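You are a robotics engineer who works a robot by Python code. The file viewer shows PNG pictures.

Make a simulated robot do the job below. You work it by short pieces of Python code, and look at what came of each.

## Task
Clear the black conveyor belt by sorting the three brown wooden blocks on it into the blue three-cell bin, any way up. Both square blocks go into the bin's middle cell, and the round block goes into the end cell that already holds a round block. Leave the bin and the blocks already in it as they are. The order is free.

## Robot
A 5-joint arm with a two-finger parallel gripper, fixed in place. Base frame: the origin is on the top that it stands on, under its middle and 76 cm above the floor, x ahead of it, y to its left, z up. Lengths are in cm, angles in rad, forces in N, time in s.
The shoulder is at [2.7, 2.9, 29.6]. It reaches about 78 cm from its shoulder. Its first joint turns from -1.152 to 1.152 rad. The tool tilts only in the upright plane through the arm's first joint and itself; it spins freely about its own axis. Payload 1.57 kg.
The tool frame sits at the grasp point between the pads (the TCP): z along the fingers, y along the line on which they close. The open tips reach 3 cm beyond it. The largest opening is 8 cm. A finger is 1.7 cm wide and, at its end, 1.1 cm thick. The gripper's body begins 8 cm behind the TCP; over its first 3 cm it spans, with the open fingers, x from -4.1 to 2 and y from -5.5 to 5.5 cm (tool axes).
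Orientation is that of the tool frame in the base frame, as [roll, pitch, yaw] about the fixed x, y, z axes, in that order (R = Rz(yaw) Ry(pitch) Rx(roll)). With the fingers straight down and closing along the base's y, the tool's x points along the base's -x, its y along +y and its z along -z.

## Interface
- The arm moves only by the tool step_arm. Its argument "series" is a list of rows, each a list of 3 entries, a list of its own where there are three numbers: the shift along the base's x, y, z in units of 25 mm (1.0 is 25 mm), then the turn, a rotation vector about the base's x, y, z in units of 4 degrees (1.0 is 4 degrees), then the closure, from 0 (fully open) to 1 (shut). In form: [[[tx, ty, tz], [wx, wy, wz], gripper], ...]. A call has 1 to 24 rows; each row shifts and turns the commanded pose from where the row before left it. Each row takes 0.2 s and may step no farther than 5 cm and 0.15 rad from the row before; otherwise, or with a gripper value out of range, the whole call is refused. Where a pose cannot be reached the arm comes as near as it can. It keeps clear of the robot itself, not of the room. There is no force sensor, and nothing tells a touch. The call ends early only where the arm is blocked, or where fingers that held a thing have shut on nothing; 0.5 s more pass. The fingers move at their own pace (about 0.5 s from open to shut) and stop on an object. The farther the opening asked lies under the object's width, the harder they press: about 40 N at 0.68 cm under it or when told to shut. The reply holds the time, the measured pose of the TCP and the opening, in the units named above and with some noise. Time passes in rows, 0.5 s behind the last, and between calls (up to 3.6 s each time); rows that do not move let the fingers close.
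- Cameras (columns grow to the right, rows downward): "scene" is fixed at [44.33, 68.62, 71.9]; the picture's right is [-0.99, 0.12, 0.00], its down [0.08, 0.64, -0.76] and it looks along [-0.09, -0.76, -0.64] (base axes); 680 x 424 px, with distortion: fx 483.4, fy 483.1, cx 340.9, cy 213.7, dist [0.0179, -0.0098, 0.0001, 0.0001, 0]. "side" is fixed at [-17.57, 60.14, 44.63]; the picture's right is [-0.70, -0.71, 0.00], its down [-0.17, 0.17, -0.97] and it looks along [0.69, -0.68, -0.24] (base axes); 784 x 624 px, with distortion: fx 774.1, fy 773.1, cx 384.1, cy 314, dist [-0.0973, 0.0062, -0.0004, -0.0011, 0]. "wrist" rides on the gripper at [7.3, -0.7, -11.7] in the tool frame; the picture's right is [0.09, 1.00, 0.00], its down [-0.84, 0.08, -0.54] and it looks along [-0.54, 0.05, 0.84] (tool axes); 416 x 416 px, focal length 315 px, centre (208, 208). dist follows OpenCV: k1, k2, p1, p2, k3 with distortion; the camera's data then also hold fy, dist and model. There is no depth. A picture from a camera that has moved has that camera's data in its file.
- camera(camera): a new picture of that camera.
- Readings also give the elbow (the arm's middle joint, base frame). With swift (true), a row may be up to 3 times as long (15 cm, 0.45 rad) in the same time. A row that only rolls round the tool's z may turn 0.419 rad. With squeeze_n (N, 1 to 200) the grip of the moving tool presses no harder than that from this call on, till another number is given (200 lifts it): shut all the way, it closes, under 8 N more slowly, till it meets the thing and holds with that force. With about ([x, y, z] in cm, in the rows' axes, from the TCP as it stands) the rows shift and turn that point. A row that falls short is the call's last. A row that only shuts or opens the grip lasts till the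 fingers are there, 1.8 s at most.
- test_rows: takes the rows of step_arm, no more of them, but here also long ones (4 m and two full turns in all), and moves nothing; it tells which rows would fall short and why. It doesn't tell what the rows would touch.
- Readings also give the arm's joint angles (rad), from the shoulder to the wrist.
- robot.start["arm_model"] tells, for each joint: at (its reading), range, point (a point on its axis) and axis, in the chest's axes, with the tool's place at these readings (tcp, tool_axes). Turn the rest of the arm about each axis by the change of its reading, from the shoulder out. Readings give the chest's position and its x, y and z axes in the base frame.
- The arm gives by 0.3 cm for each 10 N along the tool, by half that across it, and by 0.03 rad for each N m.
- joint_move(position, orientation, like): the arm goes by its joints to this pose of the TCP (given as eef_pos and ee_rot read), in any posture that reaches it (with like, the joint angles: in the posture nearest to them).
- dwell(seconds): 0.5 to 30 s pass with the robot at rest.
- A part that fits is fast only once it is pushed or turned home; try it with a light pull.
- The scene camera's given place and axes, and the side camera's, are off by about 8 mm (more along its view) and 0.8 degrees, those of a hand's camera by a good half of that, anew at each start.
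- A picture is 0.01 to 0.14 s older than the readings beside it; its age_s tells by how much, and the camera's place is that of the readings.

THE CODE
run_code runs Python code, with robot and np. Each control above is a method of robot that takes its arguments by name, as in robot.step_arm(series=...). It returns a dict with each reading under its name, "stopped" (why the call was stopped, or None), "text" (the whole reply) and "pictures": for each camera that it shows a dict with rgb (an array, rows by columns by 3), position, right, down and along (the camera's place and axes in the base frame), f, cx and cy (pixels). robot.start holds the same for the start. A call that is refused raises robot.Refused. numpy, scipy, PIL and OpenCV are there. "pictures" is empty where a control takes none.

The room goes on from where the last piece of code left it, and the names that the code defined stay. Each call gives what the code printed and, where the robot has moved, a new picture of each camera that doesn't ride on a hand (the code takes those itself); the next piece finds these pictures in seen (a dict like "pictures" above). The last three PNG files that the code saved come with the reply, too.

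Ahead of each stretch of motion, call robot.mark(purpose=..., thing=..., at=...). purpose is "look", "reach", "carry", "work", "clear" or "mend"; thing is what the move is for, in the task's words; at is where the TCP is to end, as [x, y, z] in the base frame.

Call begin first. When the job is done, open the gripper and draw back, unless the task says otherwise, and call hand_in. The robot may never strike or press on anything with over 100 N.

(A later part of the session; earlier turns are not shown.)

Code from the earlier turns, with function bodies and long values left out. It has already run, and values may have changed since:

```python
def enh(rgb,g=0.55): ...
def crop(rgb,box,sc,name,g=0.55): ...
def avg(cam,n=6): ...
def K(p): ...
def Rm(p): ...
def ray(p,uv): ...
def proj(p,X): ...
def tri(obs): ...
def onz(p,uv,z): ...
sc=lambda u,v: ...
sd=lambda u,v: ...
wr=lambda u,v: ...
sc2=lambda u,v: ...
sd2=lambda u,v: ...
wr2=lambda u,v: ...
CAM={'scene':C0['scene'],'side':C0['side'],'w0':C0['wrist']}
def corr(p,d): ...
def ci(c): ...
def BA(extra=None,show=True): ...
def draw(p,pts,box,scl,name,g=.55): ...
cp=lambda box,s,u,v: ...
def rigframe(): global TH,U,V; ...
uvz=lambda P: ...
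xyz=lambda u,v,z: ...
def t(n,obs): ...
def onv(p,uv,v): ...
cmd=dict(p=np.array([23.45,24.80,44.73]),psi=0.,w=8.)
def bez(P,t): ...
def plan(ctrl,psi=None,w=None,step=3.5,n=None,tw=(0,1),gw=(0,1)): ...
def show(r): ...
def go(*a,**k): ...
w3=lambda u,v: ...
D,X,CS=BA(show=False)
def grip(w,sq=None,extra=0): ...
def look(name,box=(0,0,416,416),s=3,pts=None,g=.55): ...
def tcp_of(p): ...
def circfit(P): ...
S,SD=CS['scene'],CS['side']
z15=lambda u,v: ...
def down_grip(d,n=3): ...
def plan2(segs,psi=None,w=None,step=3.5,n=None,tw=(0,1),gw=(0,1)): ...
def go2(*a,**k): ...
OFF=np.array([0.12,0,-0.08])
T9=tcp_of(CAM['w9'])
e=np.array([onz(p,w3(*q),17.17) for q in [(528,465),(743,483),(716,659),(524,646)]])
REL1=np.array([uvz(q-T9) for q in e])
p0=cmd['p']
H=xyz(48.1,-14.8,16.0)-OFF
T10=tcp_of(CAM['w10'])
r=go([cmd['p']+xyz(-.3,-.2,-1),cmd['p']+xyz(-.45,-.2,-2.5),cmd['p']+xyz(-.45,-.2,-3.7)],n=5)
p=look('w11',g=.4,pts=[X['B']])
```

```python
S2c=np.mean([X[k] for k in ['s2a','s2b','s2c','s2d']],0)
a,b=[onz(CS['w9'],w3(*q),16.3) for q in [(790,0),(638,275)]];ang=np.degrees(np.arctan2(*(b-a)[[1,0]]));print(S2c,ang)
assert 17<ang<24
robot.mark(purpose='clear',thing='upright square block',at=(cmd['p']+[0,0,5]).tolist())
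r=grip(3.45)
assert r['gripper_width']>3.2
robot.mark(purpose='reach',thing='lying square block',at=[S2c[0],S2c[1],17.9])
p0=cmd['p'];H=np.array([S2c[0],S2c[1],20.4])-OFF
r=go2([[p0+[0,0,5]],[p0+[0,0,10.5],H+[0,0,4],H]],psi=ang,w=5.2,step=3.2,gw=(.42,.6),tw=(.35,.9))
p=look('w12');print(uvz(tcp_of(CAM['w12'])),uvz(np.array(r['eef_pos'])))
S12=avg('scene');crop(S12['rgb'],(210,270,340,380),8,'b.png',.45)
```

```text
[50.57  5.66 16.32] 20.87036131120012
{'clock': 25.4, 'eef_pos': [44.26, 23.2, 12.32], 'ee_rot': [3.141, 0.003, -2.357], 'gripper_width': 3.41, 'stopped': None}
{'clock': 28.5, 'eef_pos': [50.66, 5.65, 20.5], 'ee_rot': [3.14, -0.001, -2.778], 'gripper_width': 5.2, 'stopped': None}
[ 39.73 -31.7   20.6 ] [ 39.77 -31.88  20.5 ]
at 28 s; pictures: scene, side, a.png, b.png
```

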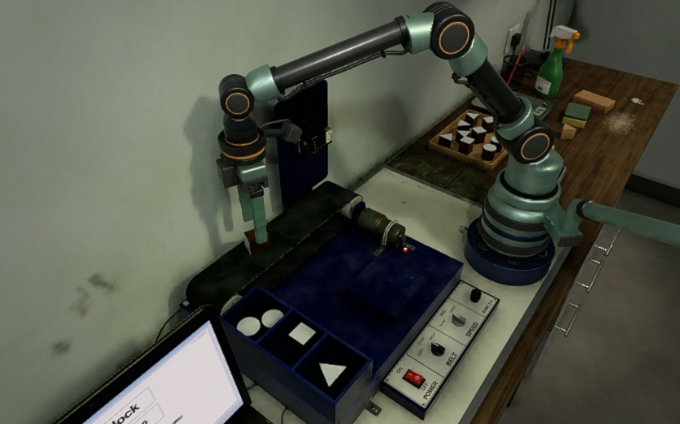

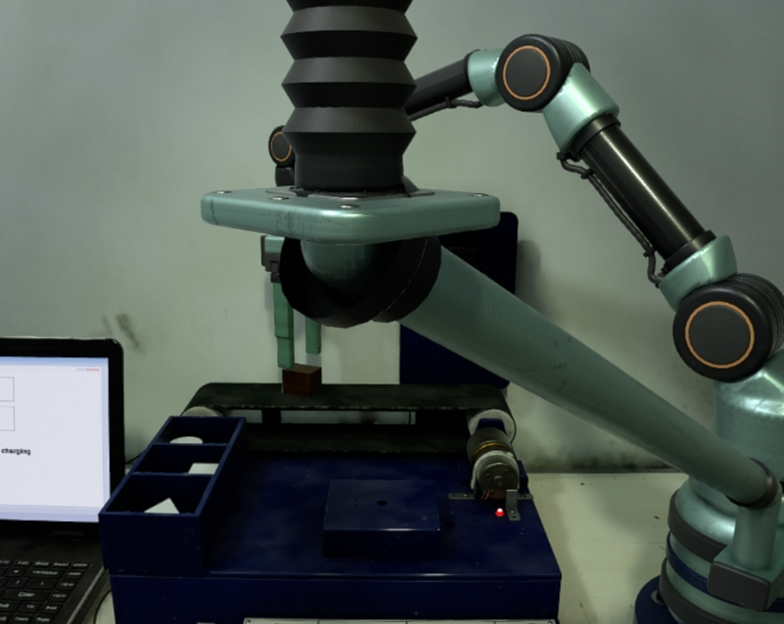

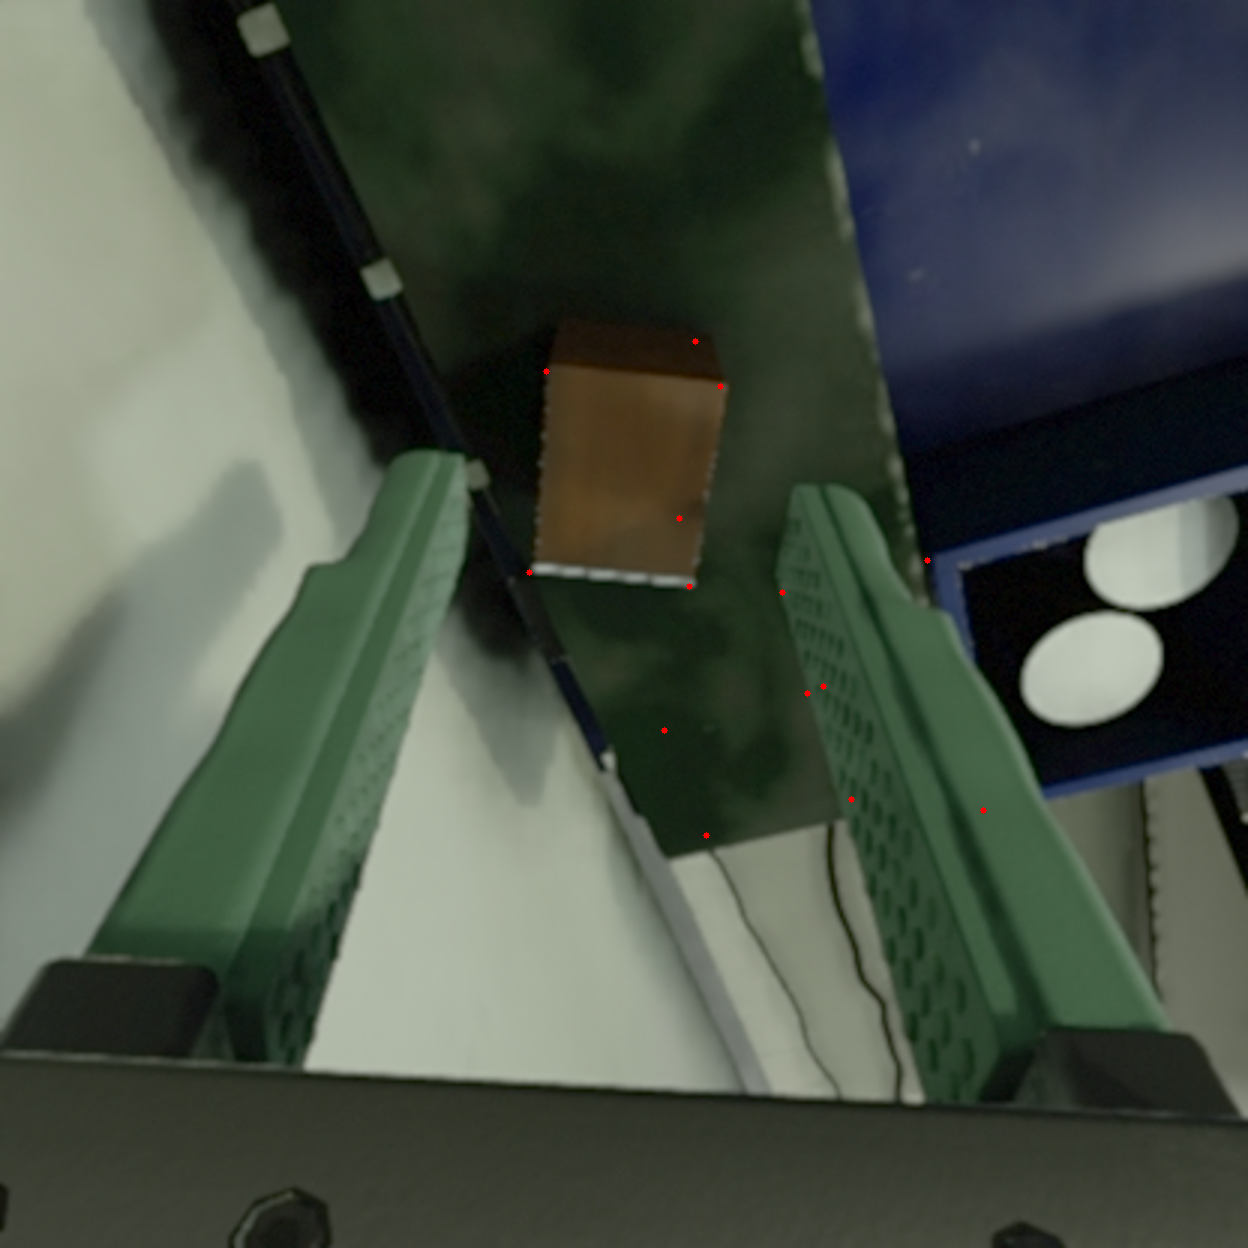

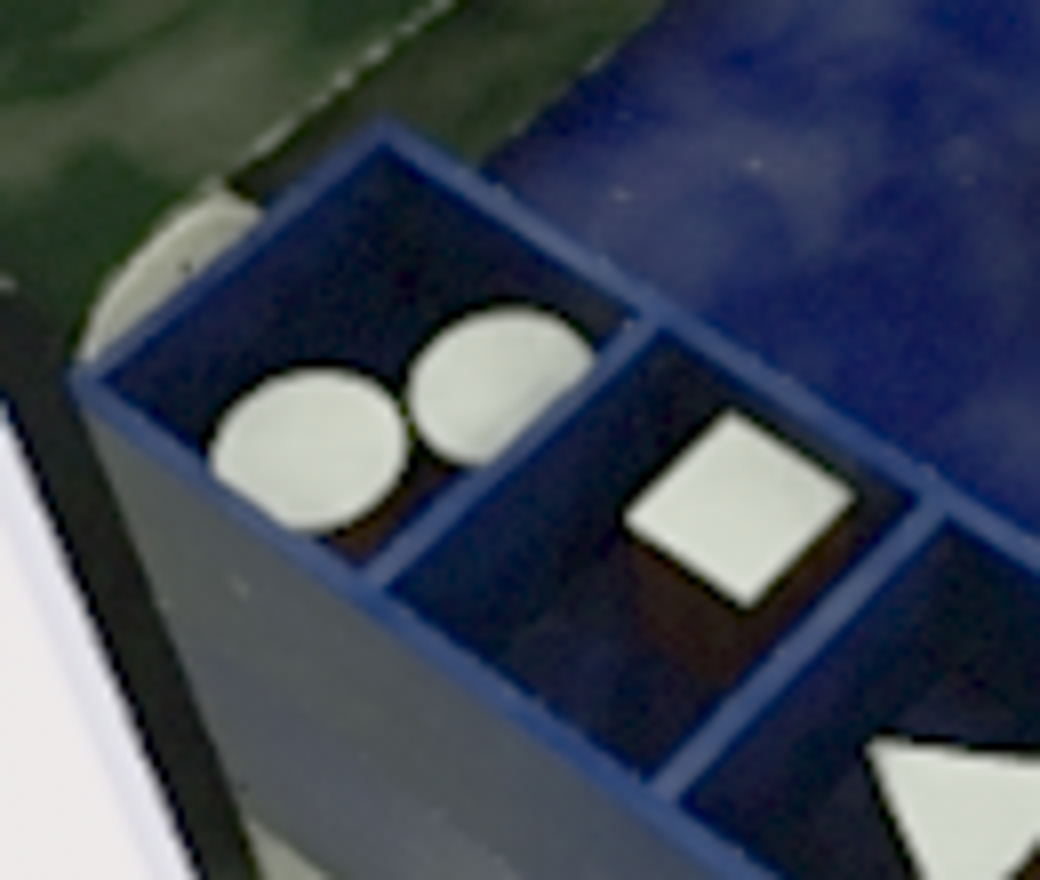

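```python
T12=tcp_of(CAM['w12'])
e=np.array([onz(p,w3(*q),16.38) for q in [(548,363),(727,380),(695,587),(531,573)]]);print(e,[np.linalg.norm(e[i]-e[i-1]) for i in range(4)])
print(np.degrees(np.arctan2(*(e[2]+e[3]-e[0]-e[1])[[1,0]])),e.mean(0)-T12)
print([uvz(onz(S,cp((210,270),8,*q),11.15)) for q in [(620,518),(733,406),(858,495),(747,608)]])
print([uvz(onz(S,cp((210,270),8,*q),12.33)) for q in [(388,592),(638,775),(662,332),(912,497)]])
```

```text
[[49.13  3.63 16.38]
 [48.09  6.39 16.38]
 [51.78  7.8  16.38]
 [52.86  4.93 16.38]] [np.float64(3.9476981396644457), np.float64(2.9426824290990345), np.float64(3.954942607124334), np.float64(3.061819509991804)]
20.045332784281708 [-0.04 -0.07 -4.22]
[array([ 49.23, -16.5 ,  11.15]), array([ 45.95, -16.55,  11.15]), array([ 46.05, -13.3 ,  11.15]), array([ 49.26, -13.3 ,  11.15])]
[array([ 53.61, -18.08,  12.33]), array([ 53.61, -11.96,  12.33]), array([ 46.12, -18.16,  12.33]), array([ 46.12, -11.9 ,  12.33])]
at 28 s; pictures: none, as the robot has not moved
```

```python
d=e.mean(0)-T12;d[2]=-2.55
robot.mark(purpose='reach',thing='lying square block',at=(T12+d).tolist())
r=down_grip(d)
p=look('w13',pts=[X['B']]);print(uvz(tcp_of(CAM['w13'])),uvz(np.array(r['eef_pos'])),cmd)
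crop(avg('side')['rgb'],(250,320,360,410),8,'c.png')
```

```text
{'clock': 31.0, 'eef_pos': [50.61, 5.52, 17.83], 'ee_rot': [3.14, 0.001, -2.778], 'gripper_width': 2.81, 'stopped': None}
[ 39.66 -31.72  17.89] [ 39.64 -31.94  17.83] {'p': array([50.41,  5.6 , 17.93]), 'psi': np.float64(20.87036131120012), 'w': 0}
at 31 s; pictures: scene, side, a.png, c.png
```

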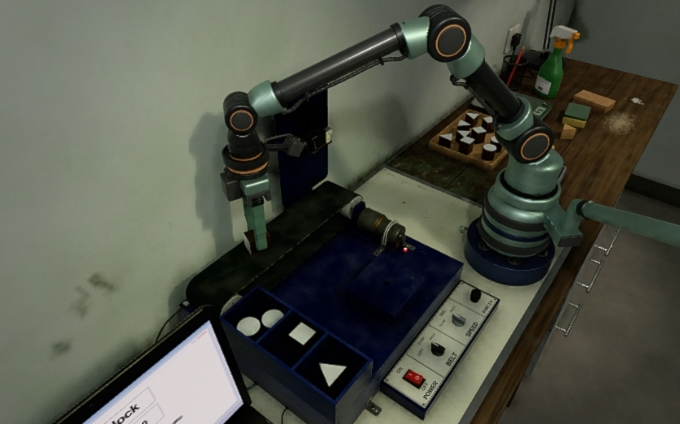

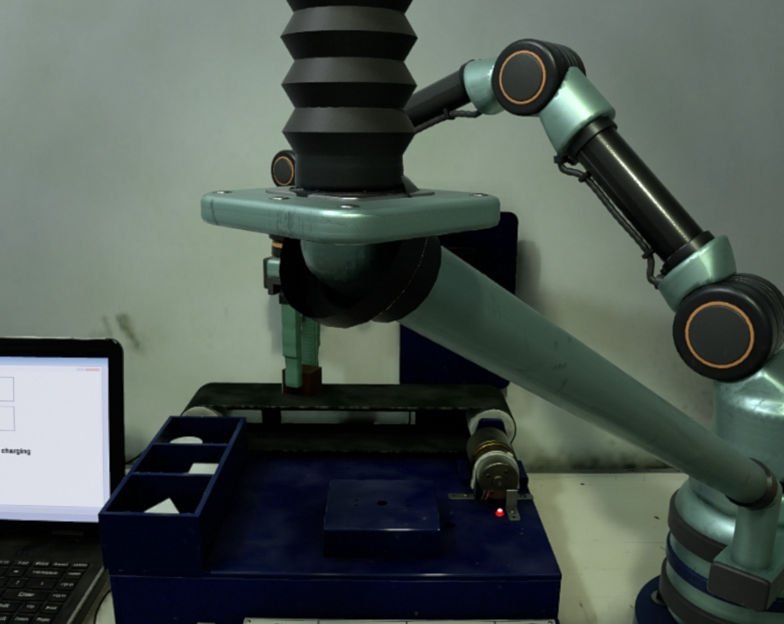

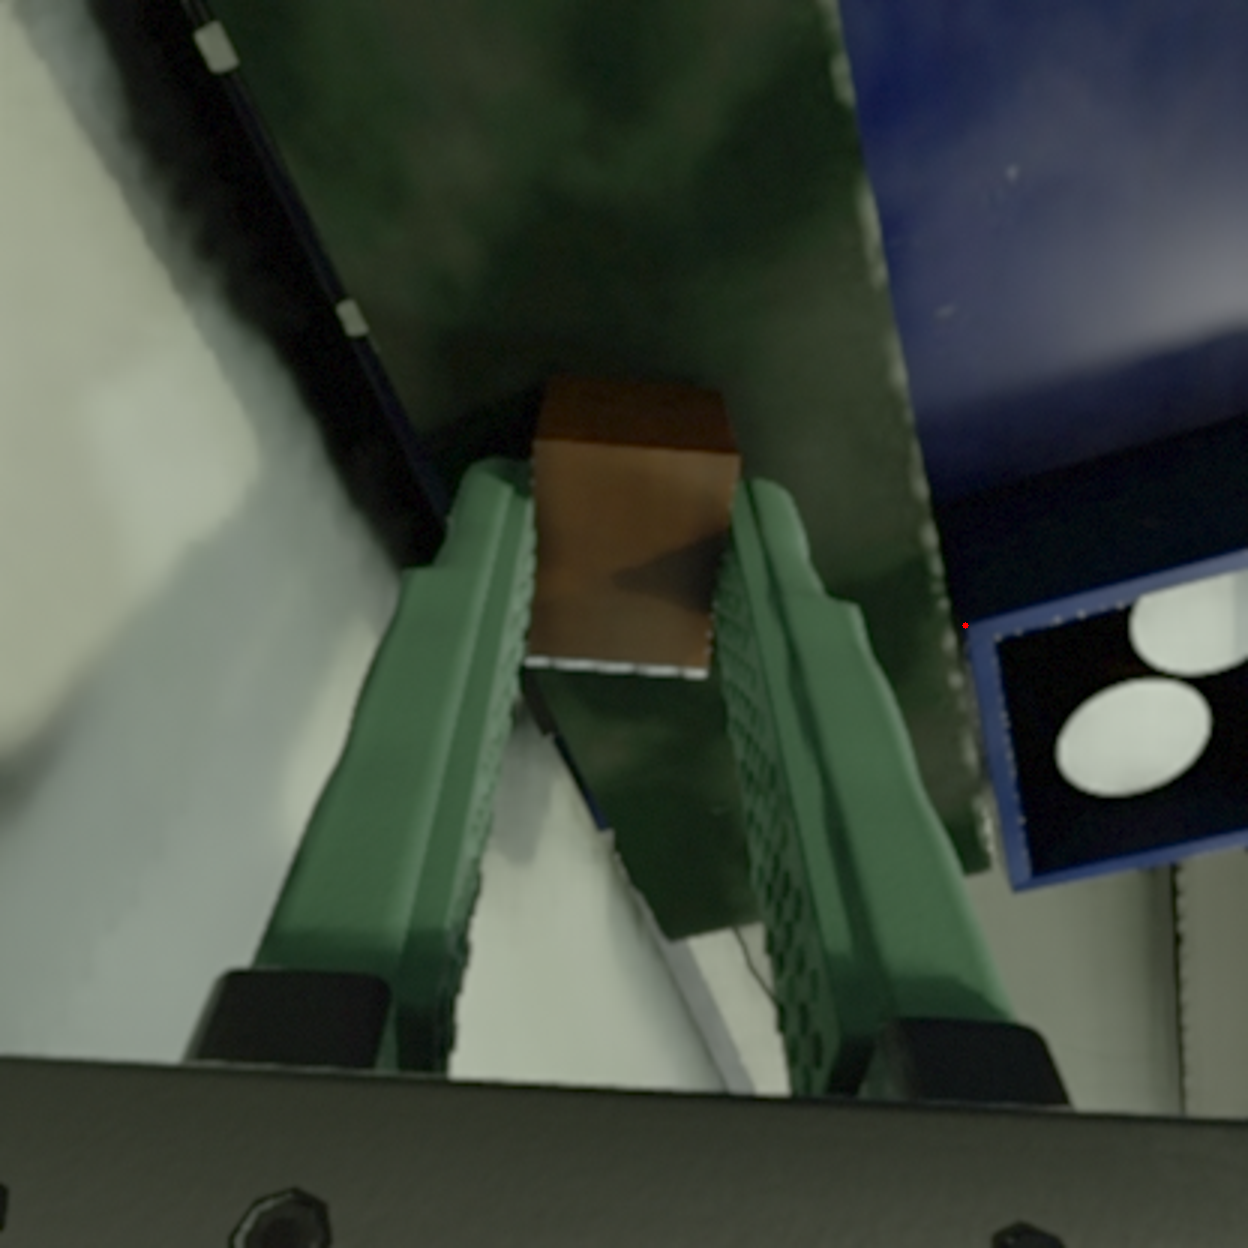

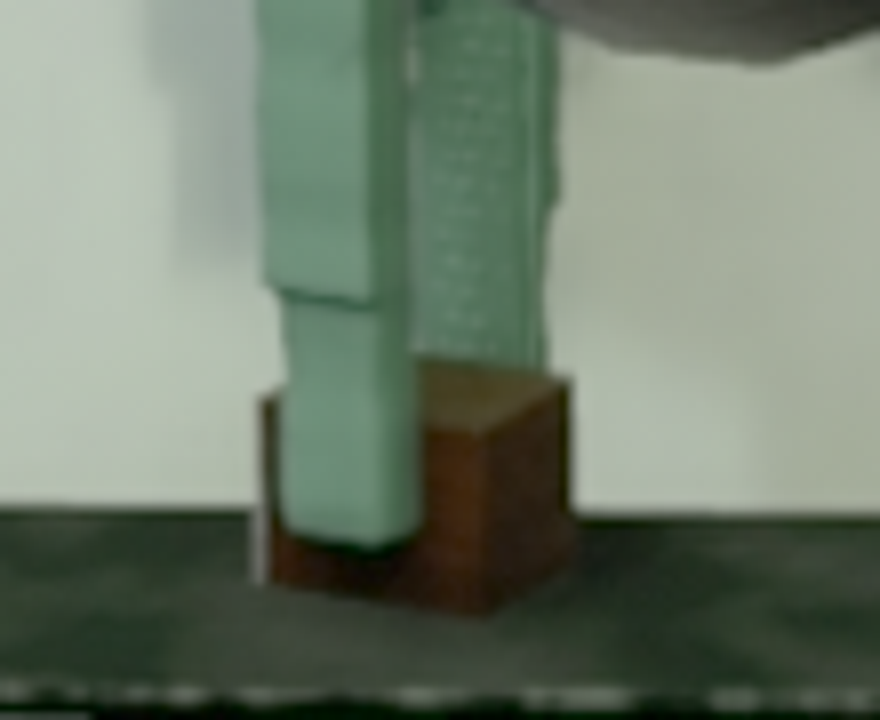

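```python
robot.mark(purpose='carry',thing='lying square block',at=xyz(51.3,-14.95,11.85).tolist())
p0=cmd['p'];H=xyz(51.27,-14.92,17.25)-OFF
r=go2([[p0+[0,0,4.5],H+[0,0,5.5],H]],psi=45.1,step=3.2,tw=(.2,.85))
p=look('w14',g=.4,pts=[X['B']]);print(uvz(tcp_of(CAM['w14'])),uvz(np.array(r['eef_pos'])))
crop(avg('scene')['rgb'],(210,270,340,380),8,'b.png',.45)
crop(avg('side')['rgb'],(110,380,260,500),7,'c.png',.45)
```

```text
{'clock': 33.6, 'eef_pos': [46.76, 25.81, 17.38], 'ee_rot': [3.14, -0.004, -2.361], 'gripper_width': 2.81, 'stopped': None}
[ 51.2  -14.77  17.46] [ 51.29 -14.89  17.38]
at 34 s; pictures: scene, side, a.png, b.png, c.png
```

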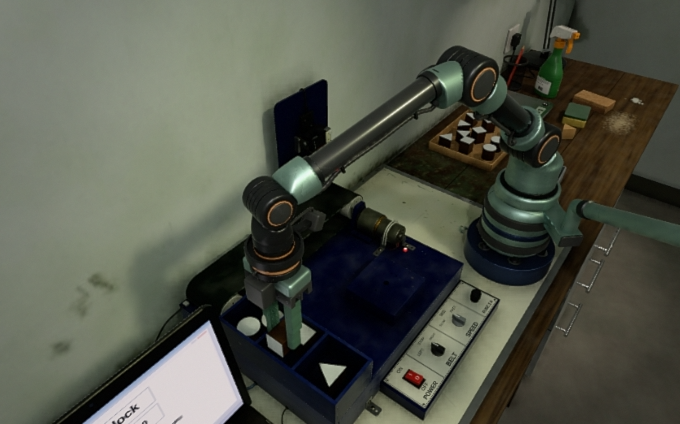

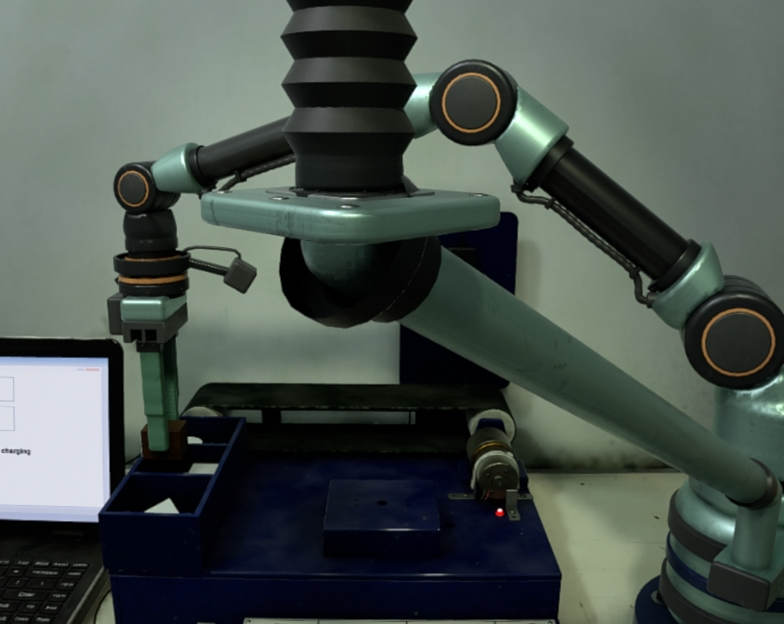

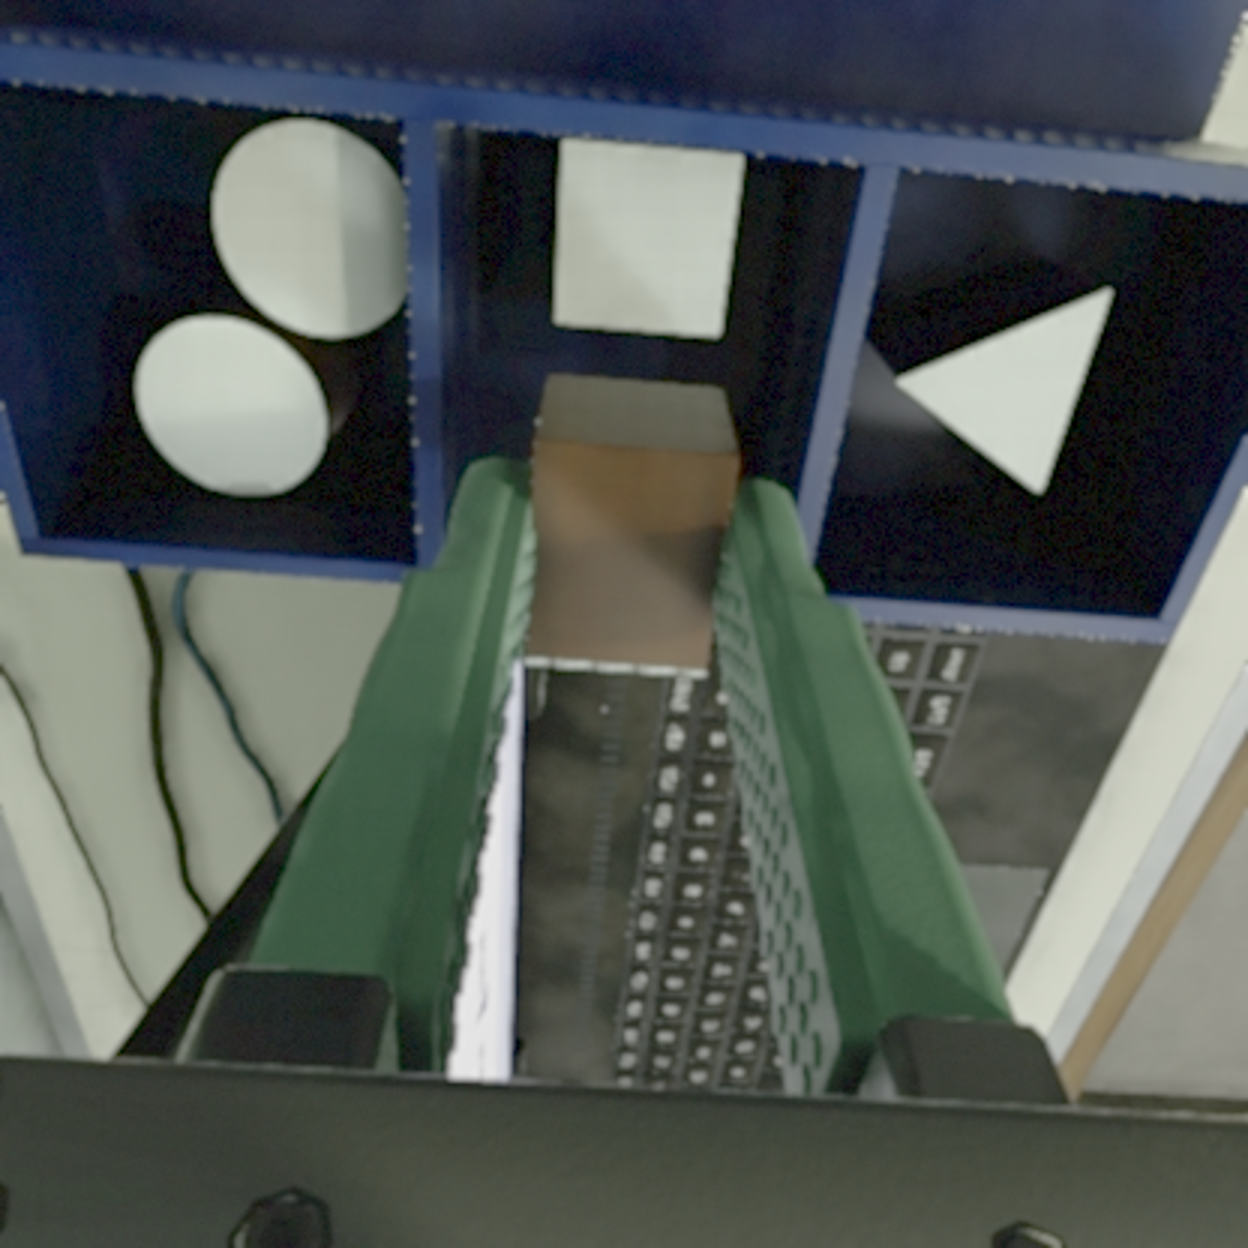

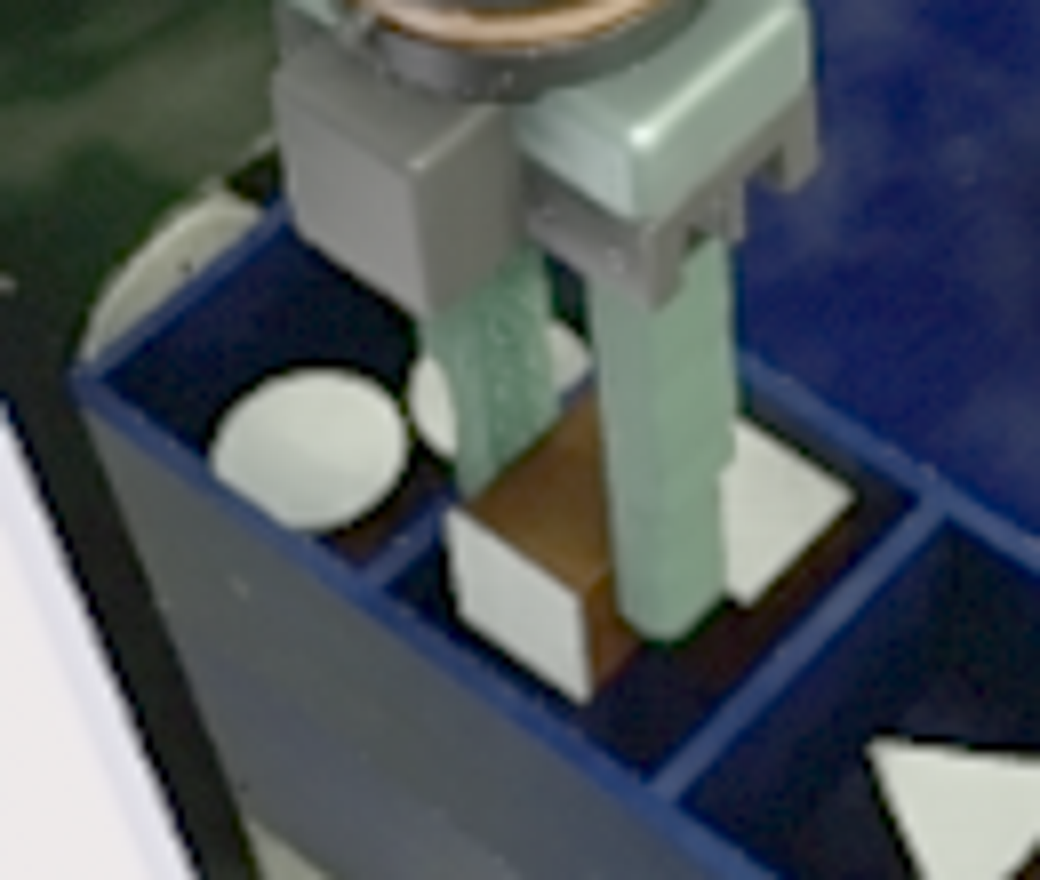

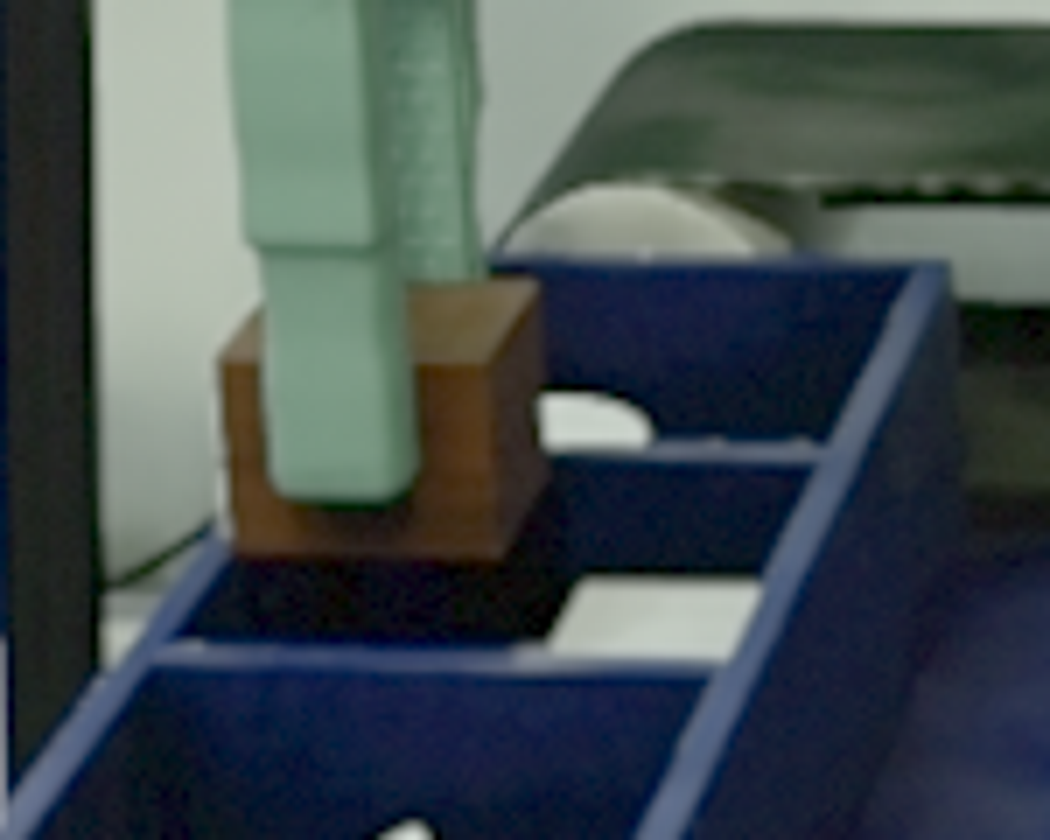

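```python
T14=tcp_of(CAM['w14']);zt=T14[2]-1.52
print('held',[uvz(onz(p,w3(*q),zt)) for q in [(533,438),(740,454),(708,678),(524,666)]],[uvz(onz(p,w3(*q),zt-2.9)) for q in [(548,374),(725,387)]])
print('first',[uvz(onz(p,w3(*q),11.25)) for q in [(553,325),(724,339)]])
print('rim',[uvz(onz(p,w3(*q),12.35)) for q in [(438,124),(866,166),(412,565),(835,596),(442,520),(800,500)]])
print('scene',[uvz(onz(S,cp((210,270),8,*q),z)) for q,z in [((445,503),15.9),((582,595),15.9),((458,614),12.9),((589,703),12.9)]])
print('side',uvz(onv(SD,cp((110,380),7,228,555),-13.42)),uvz(onv(SD,cp((110,380),7,502,560),-13.42)),uvz(onz(SD,cp((110,380),7,586,577),11.2)))
```

```text
held [array([ 49.38, -16.27,  15.94]), array([ 49.37, -13.34,  15.94]), array([ 53.27, -13.28,  15.94]), array([ 53.29, -16.28,  15.94])] [array([ 49.4 , -16.25,  13.04]), array([ 49.36, -13.29,  13.04])]
first [array([ 49.08, -16.29,  11.25]), array([ 49.06, -13.19,  11.25])]
rim [array([ 45.92, -18.1 ,  12.35]), array([ 45.93, -11.52,  12.35]), array([ 53.62, -18.76,  12.35]), array([ 53.61, -10.41,  12.35]), array([ 52.59, -18.16,  12.35]), array([ 51.61, -11.49,  12.35])]
scene [array([ 53.28, -16.54,  15.9 ]), array([ 53.2 , -13.36,  15.9 ]), array([ 53.42, -16.43,  12.9 ]), array([ 53.33, -13.33,  12.9 ])]
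side [ 53.24 -13.42  12.91] [ 49.43 -13.42  12.92] [ 49.13 -16.61  11.2 ]
at 34 s; pictures: none, as the robot has not moved
```

```python
r=go([cmd['p']+xyz(-.03,0,-5.42)],n=7)
p=look('w15',g=.4,pts=[X['B']]);print(uvz(tcp_of(CAM['w15'])),uvz(np.array(r['eef_pos'])))
crop(avg('scene')['rgb'],(210,270,340,380),8,'b.png',.45)
```

```text
{'clock': 35.4, 'eef_pos': [46.88, 25.69, 11.85], 'ee_rot': [3.14, -0.003, -2.363], 'gripper_width': 2.81, 'stopped': None}
cmd {'p': array([46.63, 25.75, 11.91]), 'psi': np.float64(45.1), 'w': np.float64(0.0)}
[ 51.06 -14.86  11.81] [ 51.29 -15.06  11.85]
at 35 s; pictures: scene, side, a.png, b.png
```

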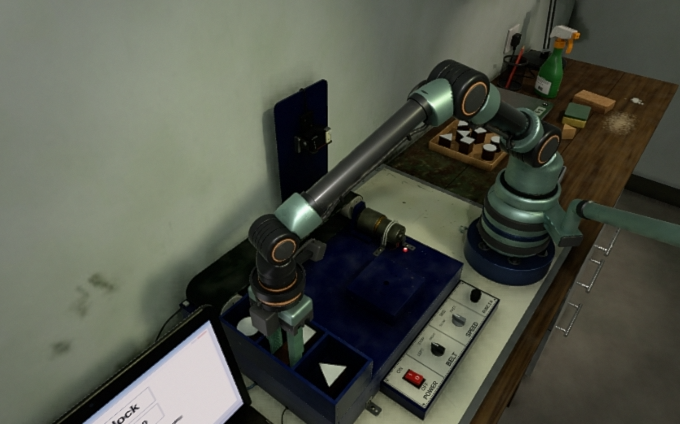

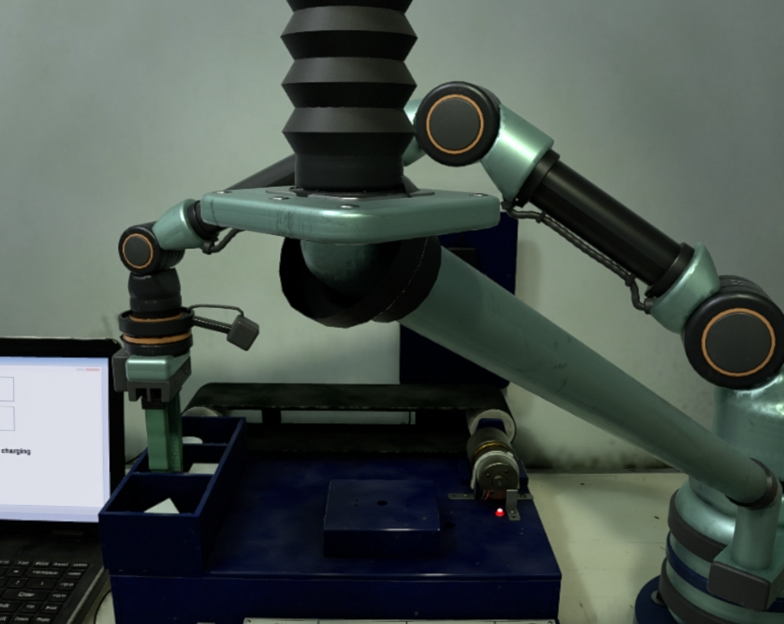

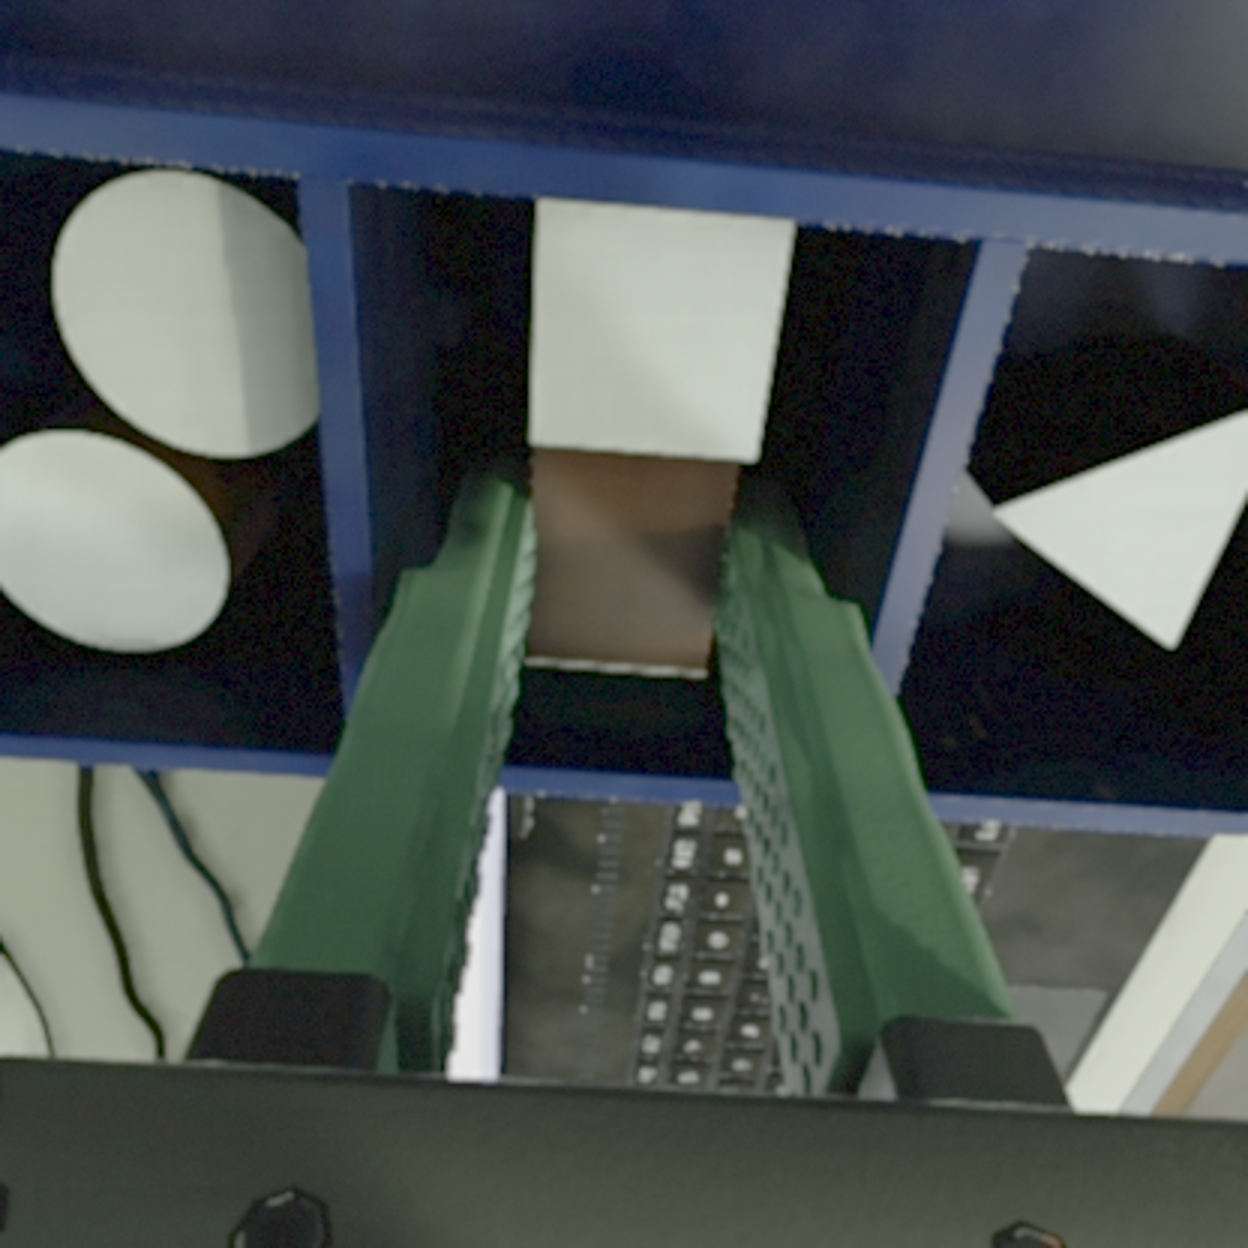

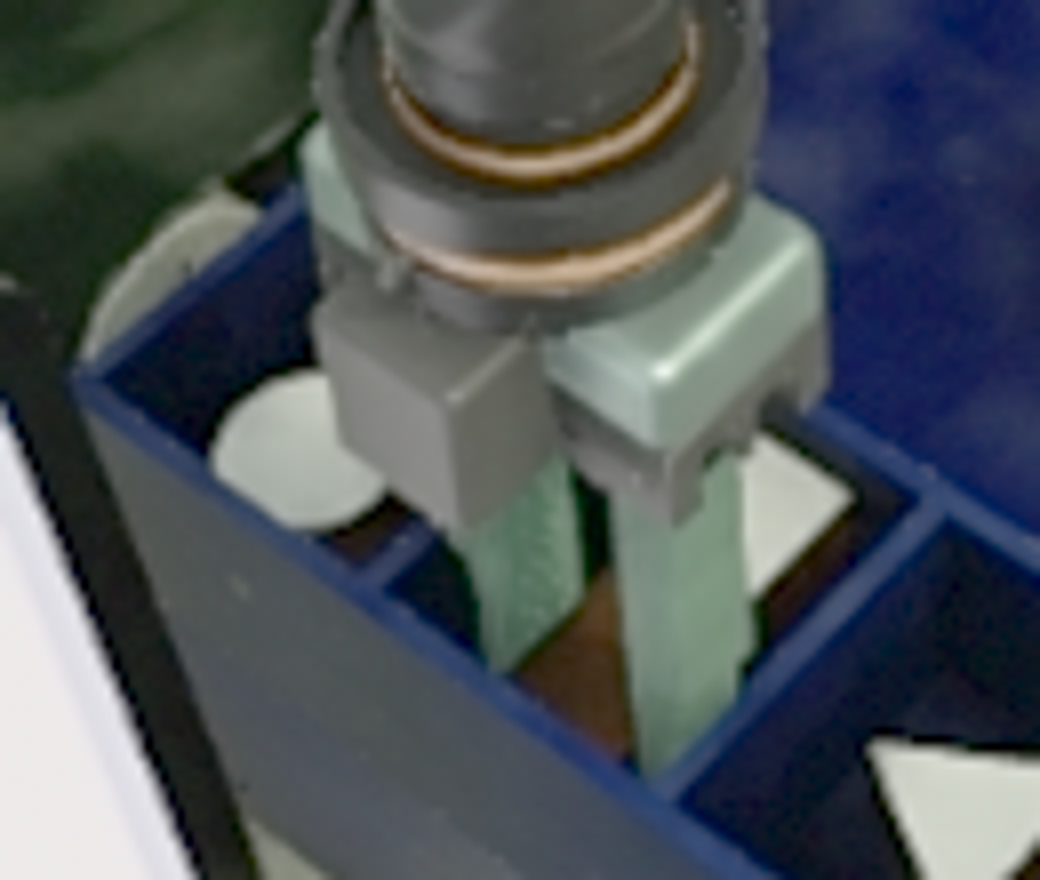

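```python
p0=cmd['p'];H=xyz(44,-14.9,30)
robot.mark(purpose='clear',thing='lying square block',at=H.tolist())
r=grip(3.35)
assert r['gripper_width']>3.1
r=go2([[p0+[0,0,6]],[p0+[0,0,13],H]],w=8,step=3.2,gw=(.5,.85))
p=look('w16',g=.45,pts=[X['B']])
SE=avg('scene');crop(SE['rgb'],(170,160,450,424),4,'b.png',.45)
```

```text
{'clock': 36.0, 'eef_pos': [46.88, 25.69, 11.85], 'ee_rot': [3.14, -0.004, -2.352], 'gripper_width': 3.31, 'stopped': None}
{'clock': 38.3, 'eef_pos': [41.85, 20.61, 29.89], 'ee_rot': [-3.139, 0.008, -2.35], 'gripper_width': 7.99, 'stopped': None}
at 38 s; pictures: scene, side, a.png, b.png
```

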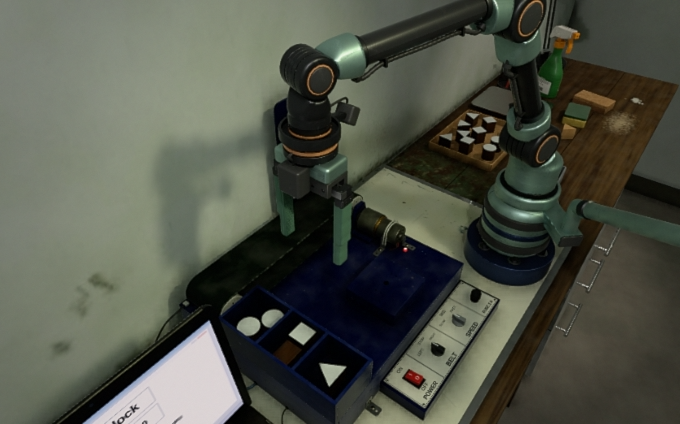

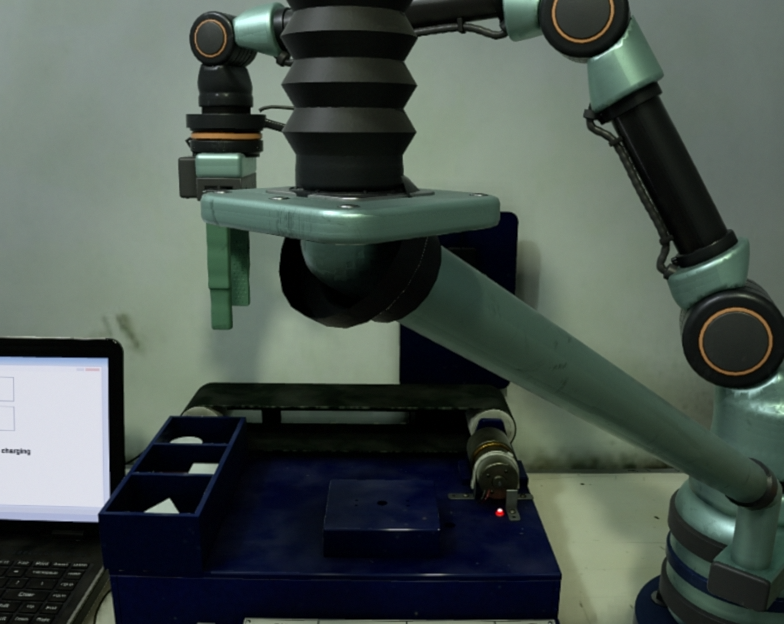

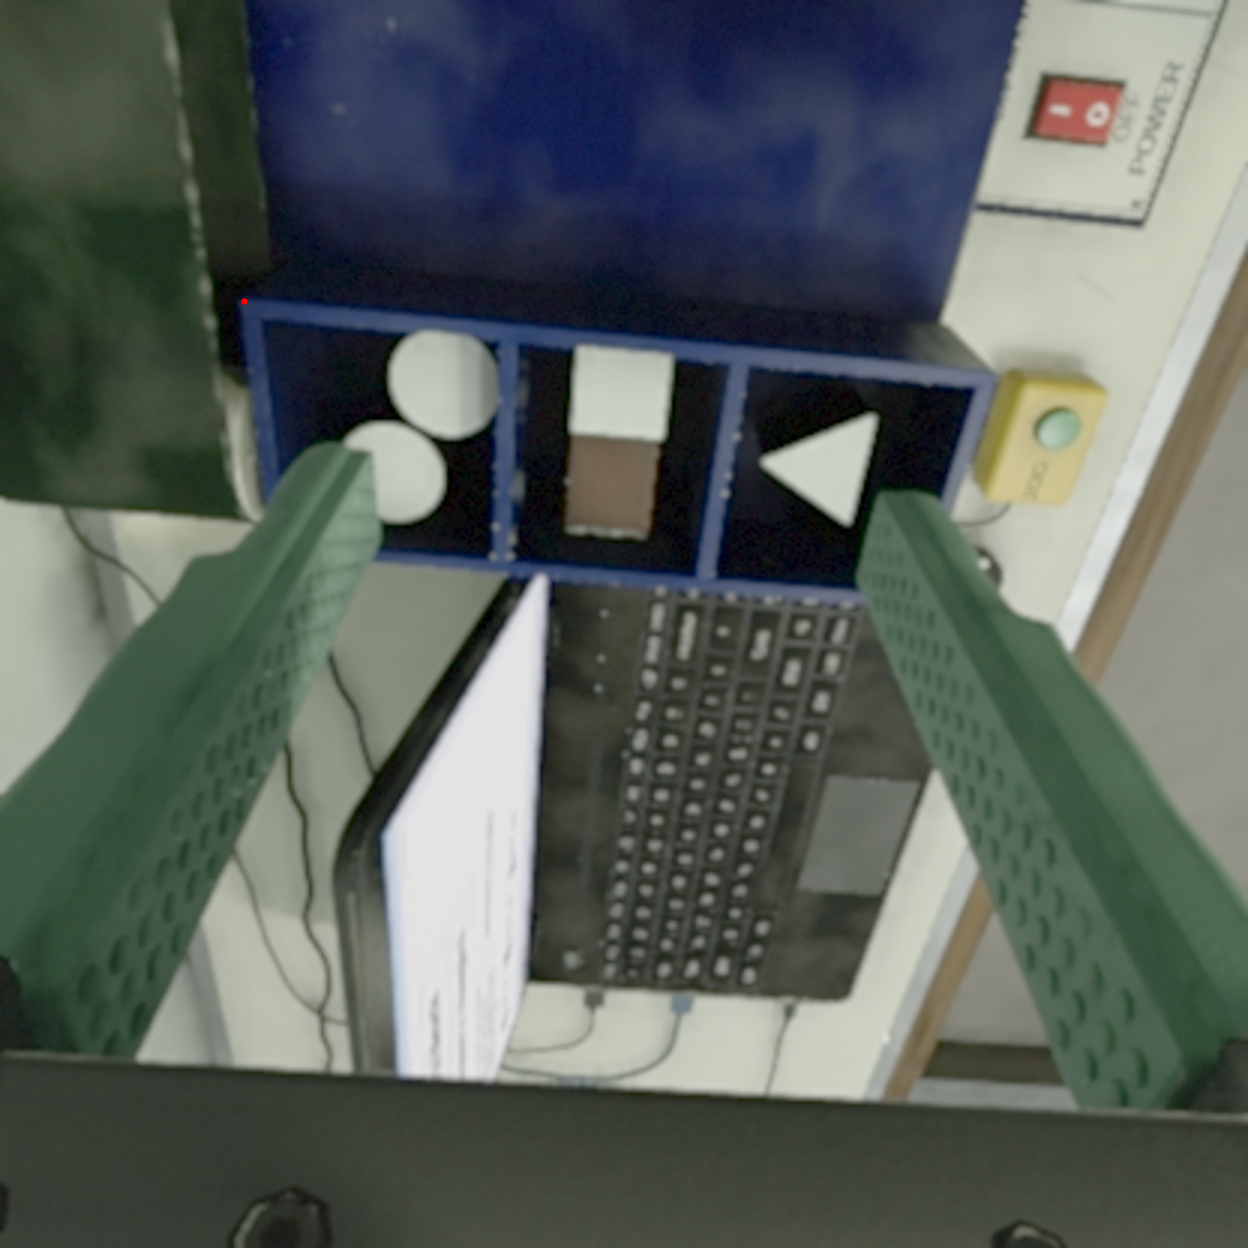

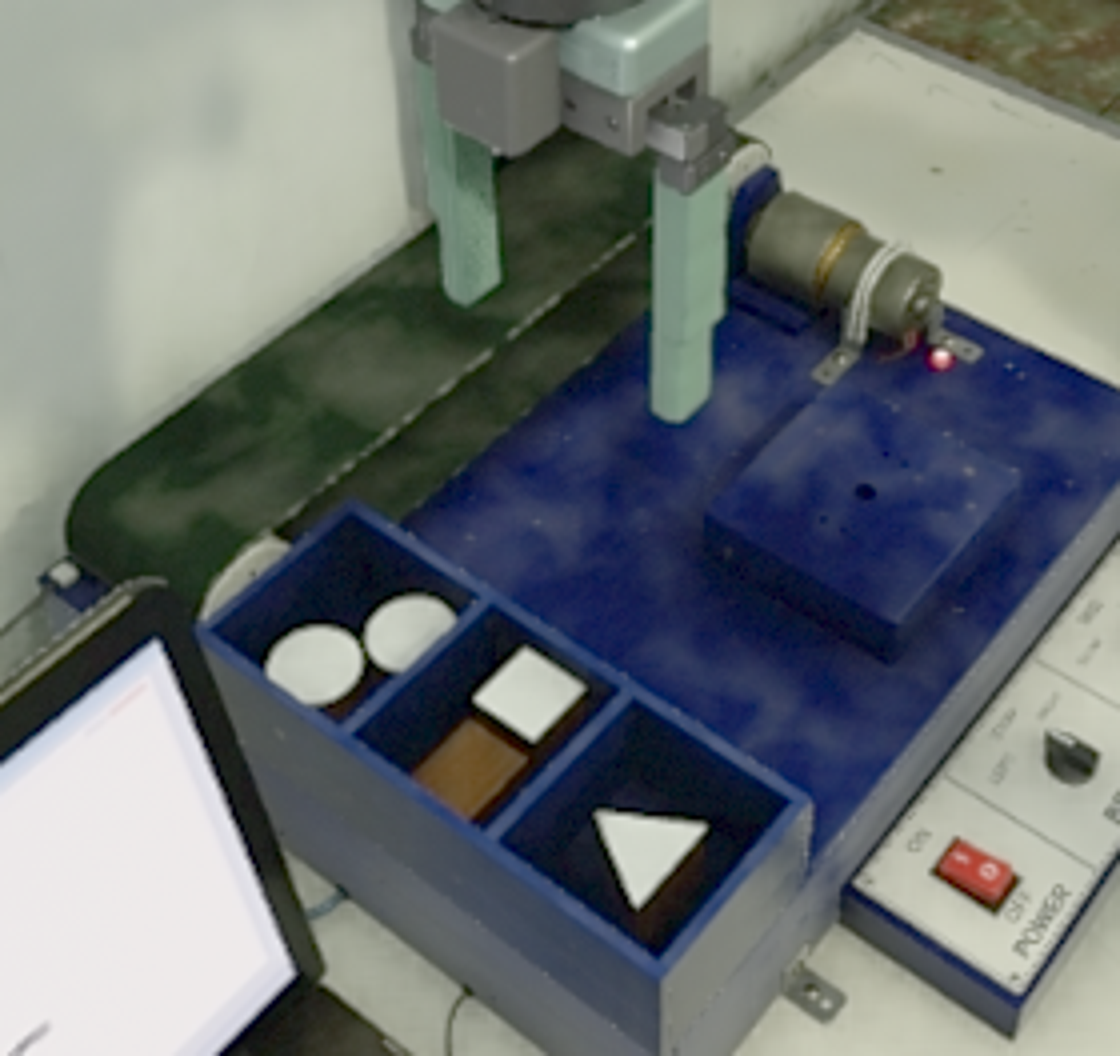

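Request:
hand_in()

```text
Handed in.
```

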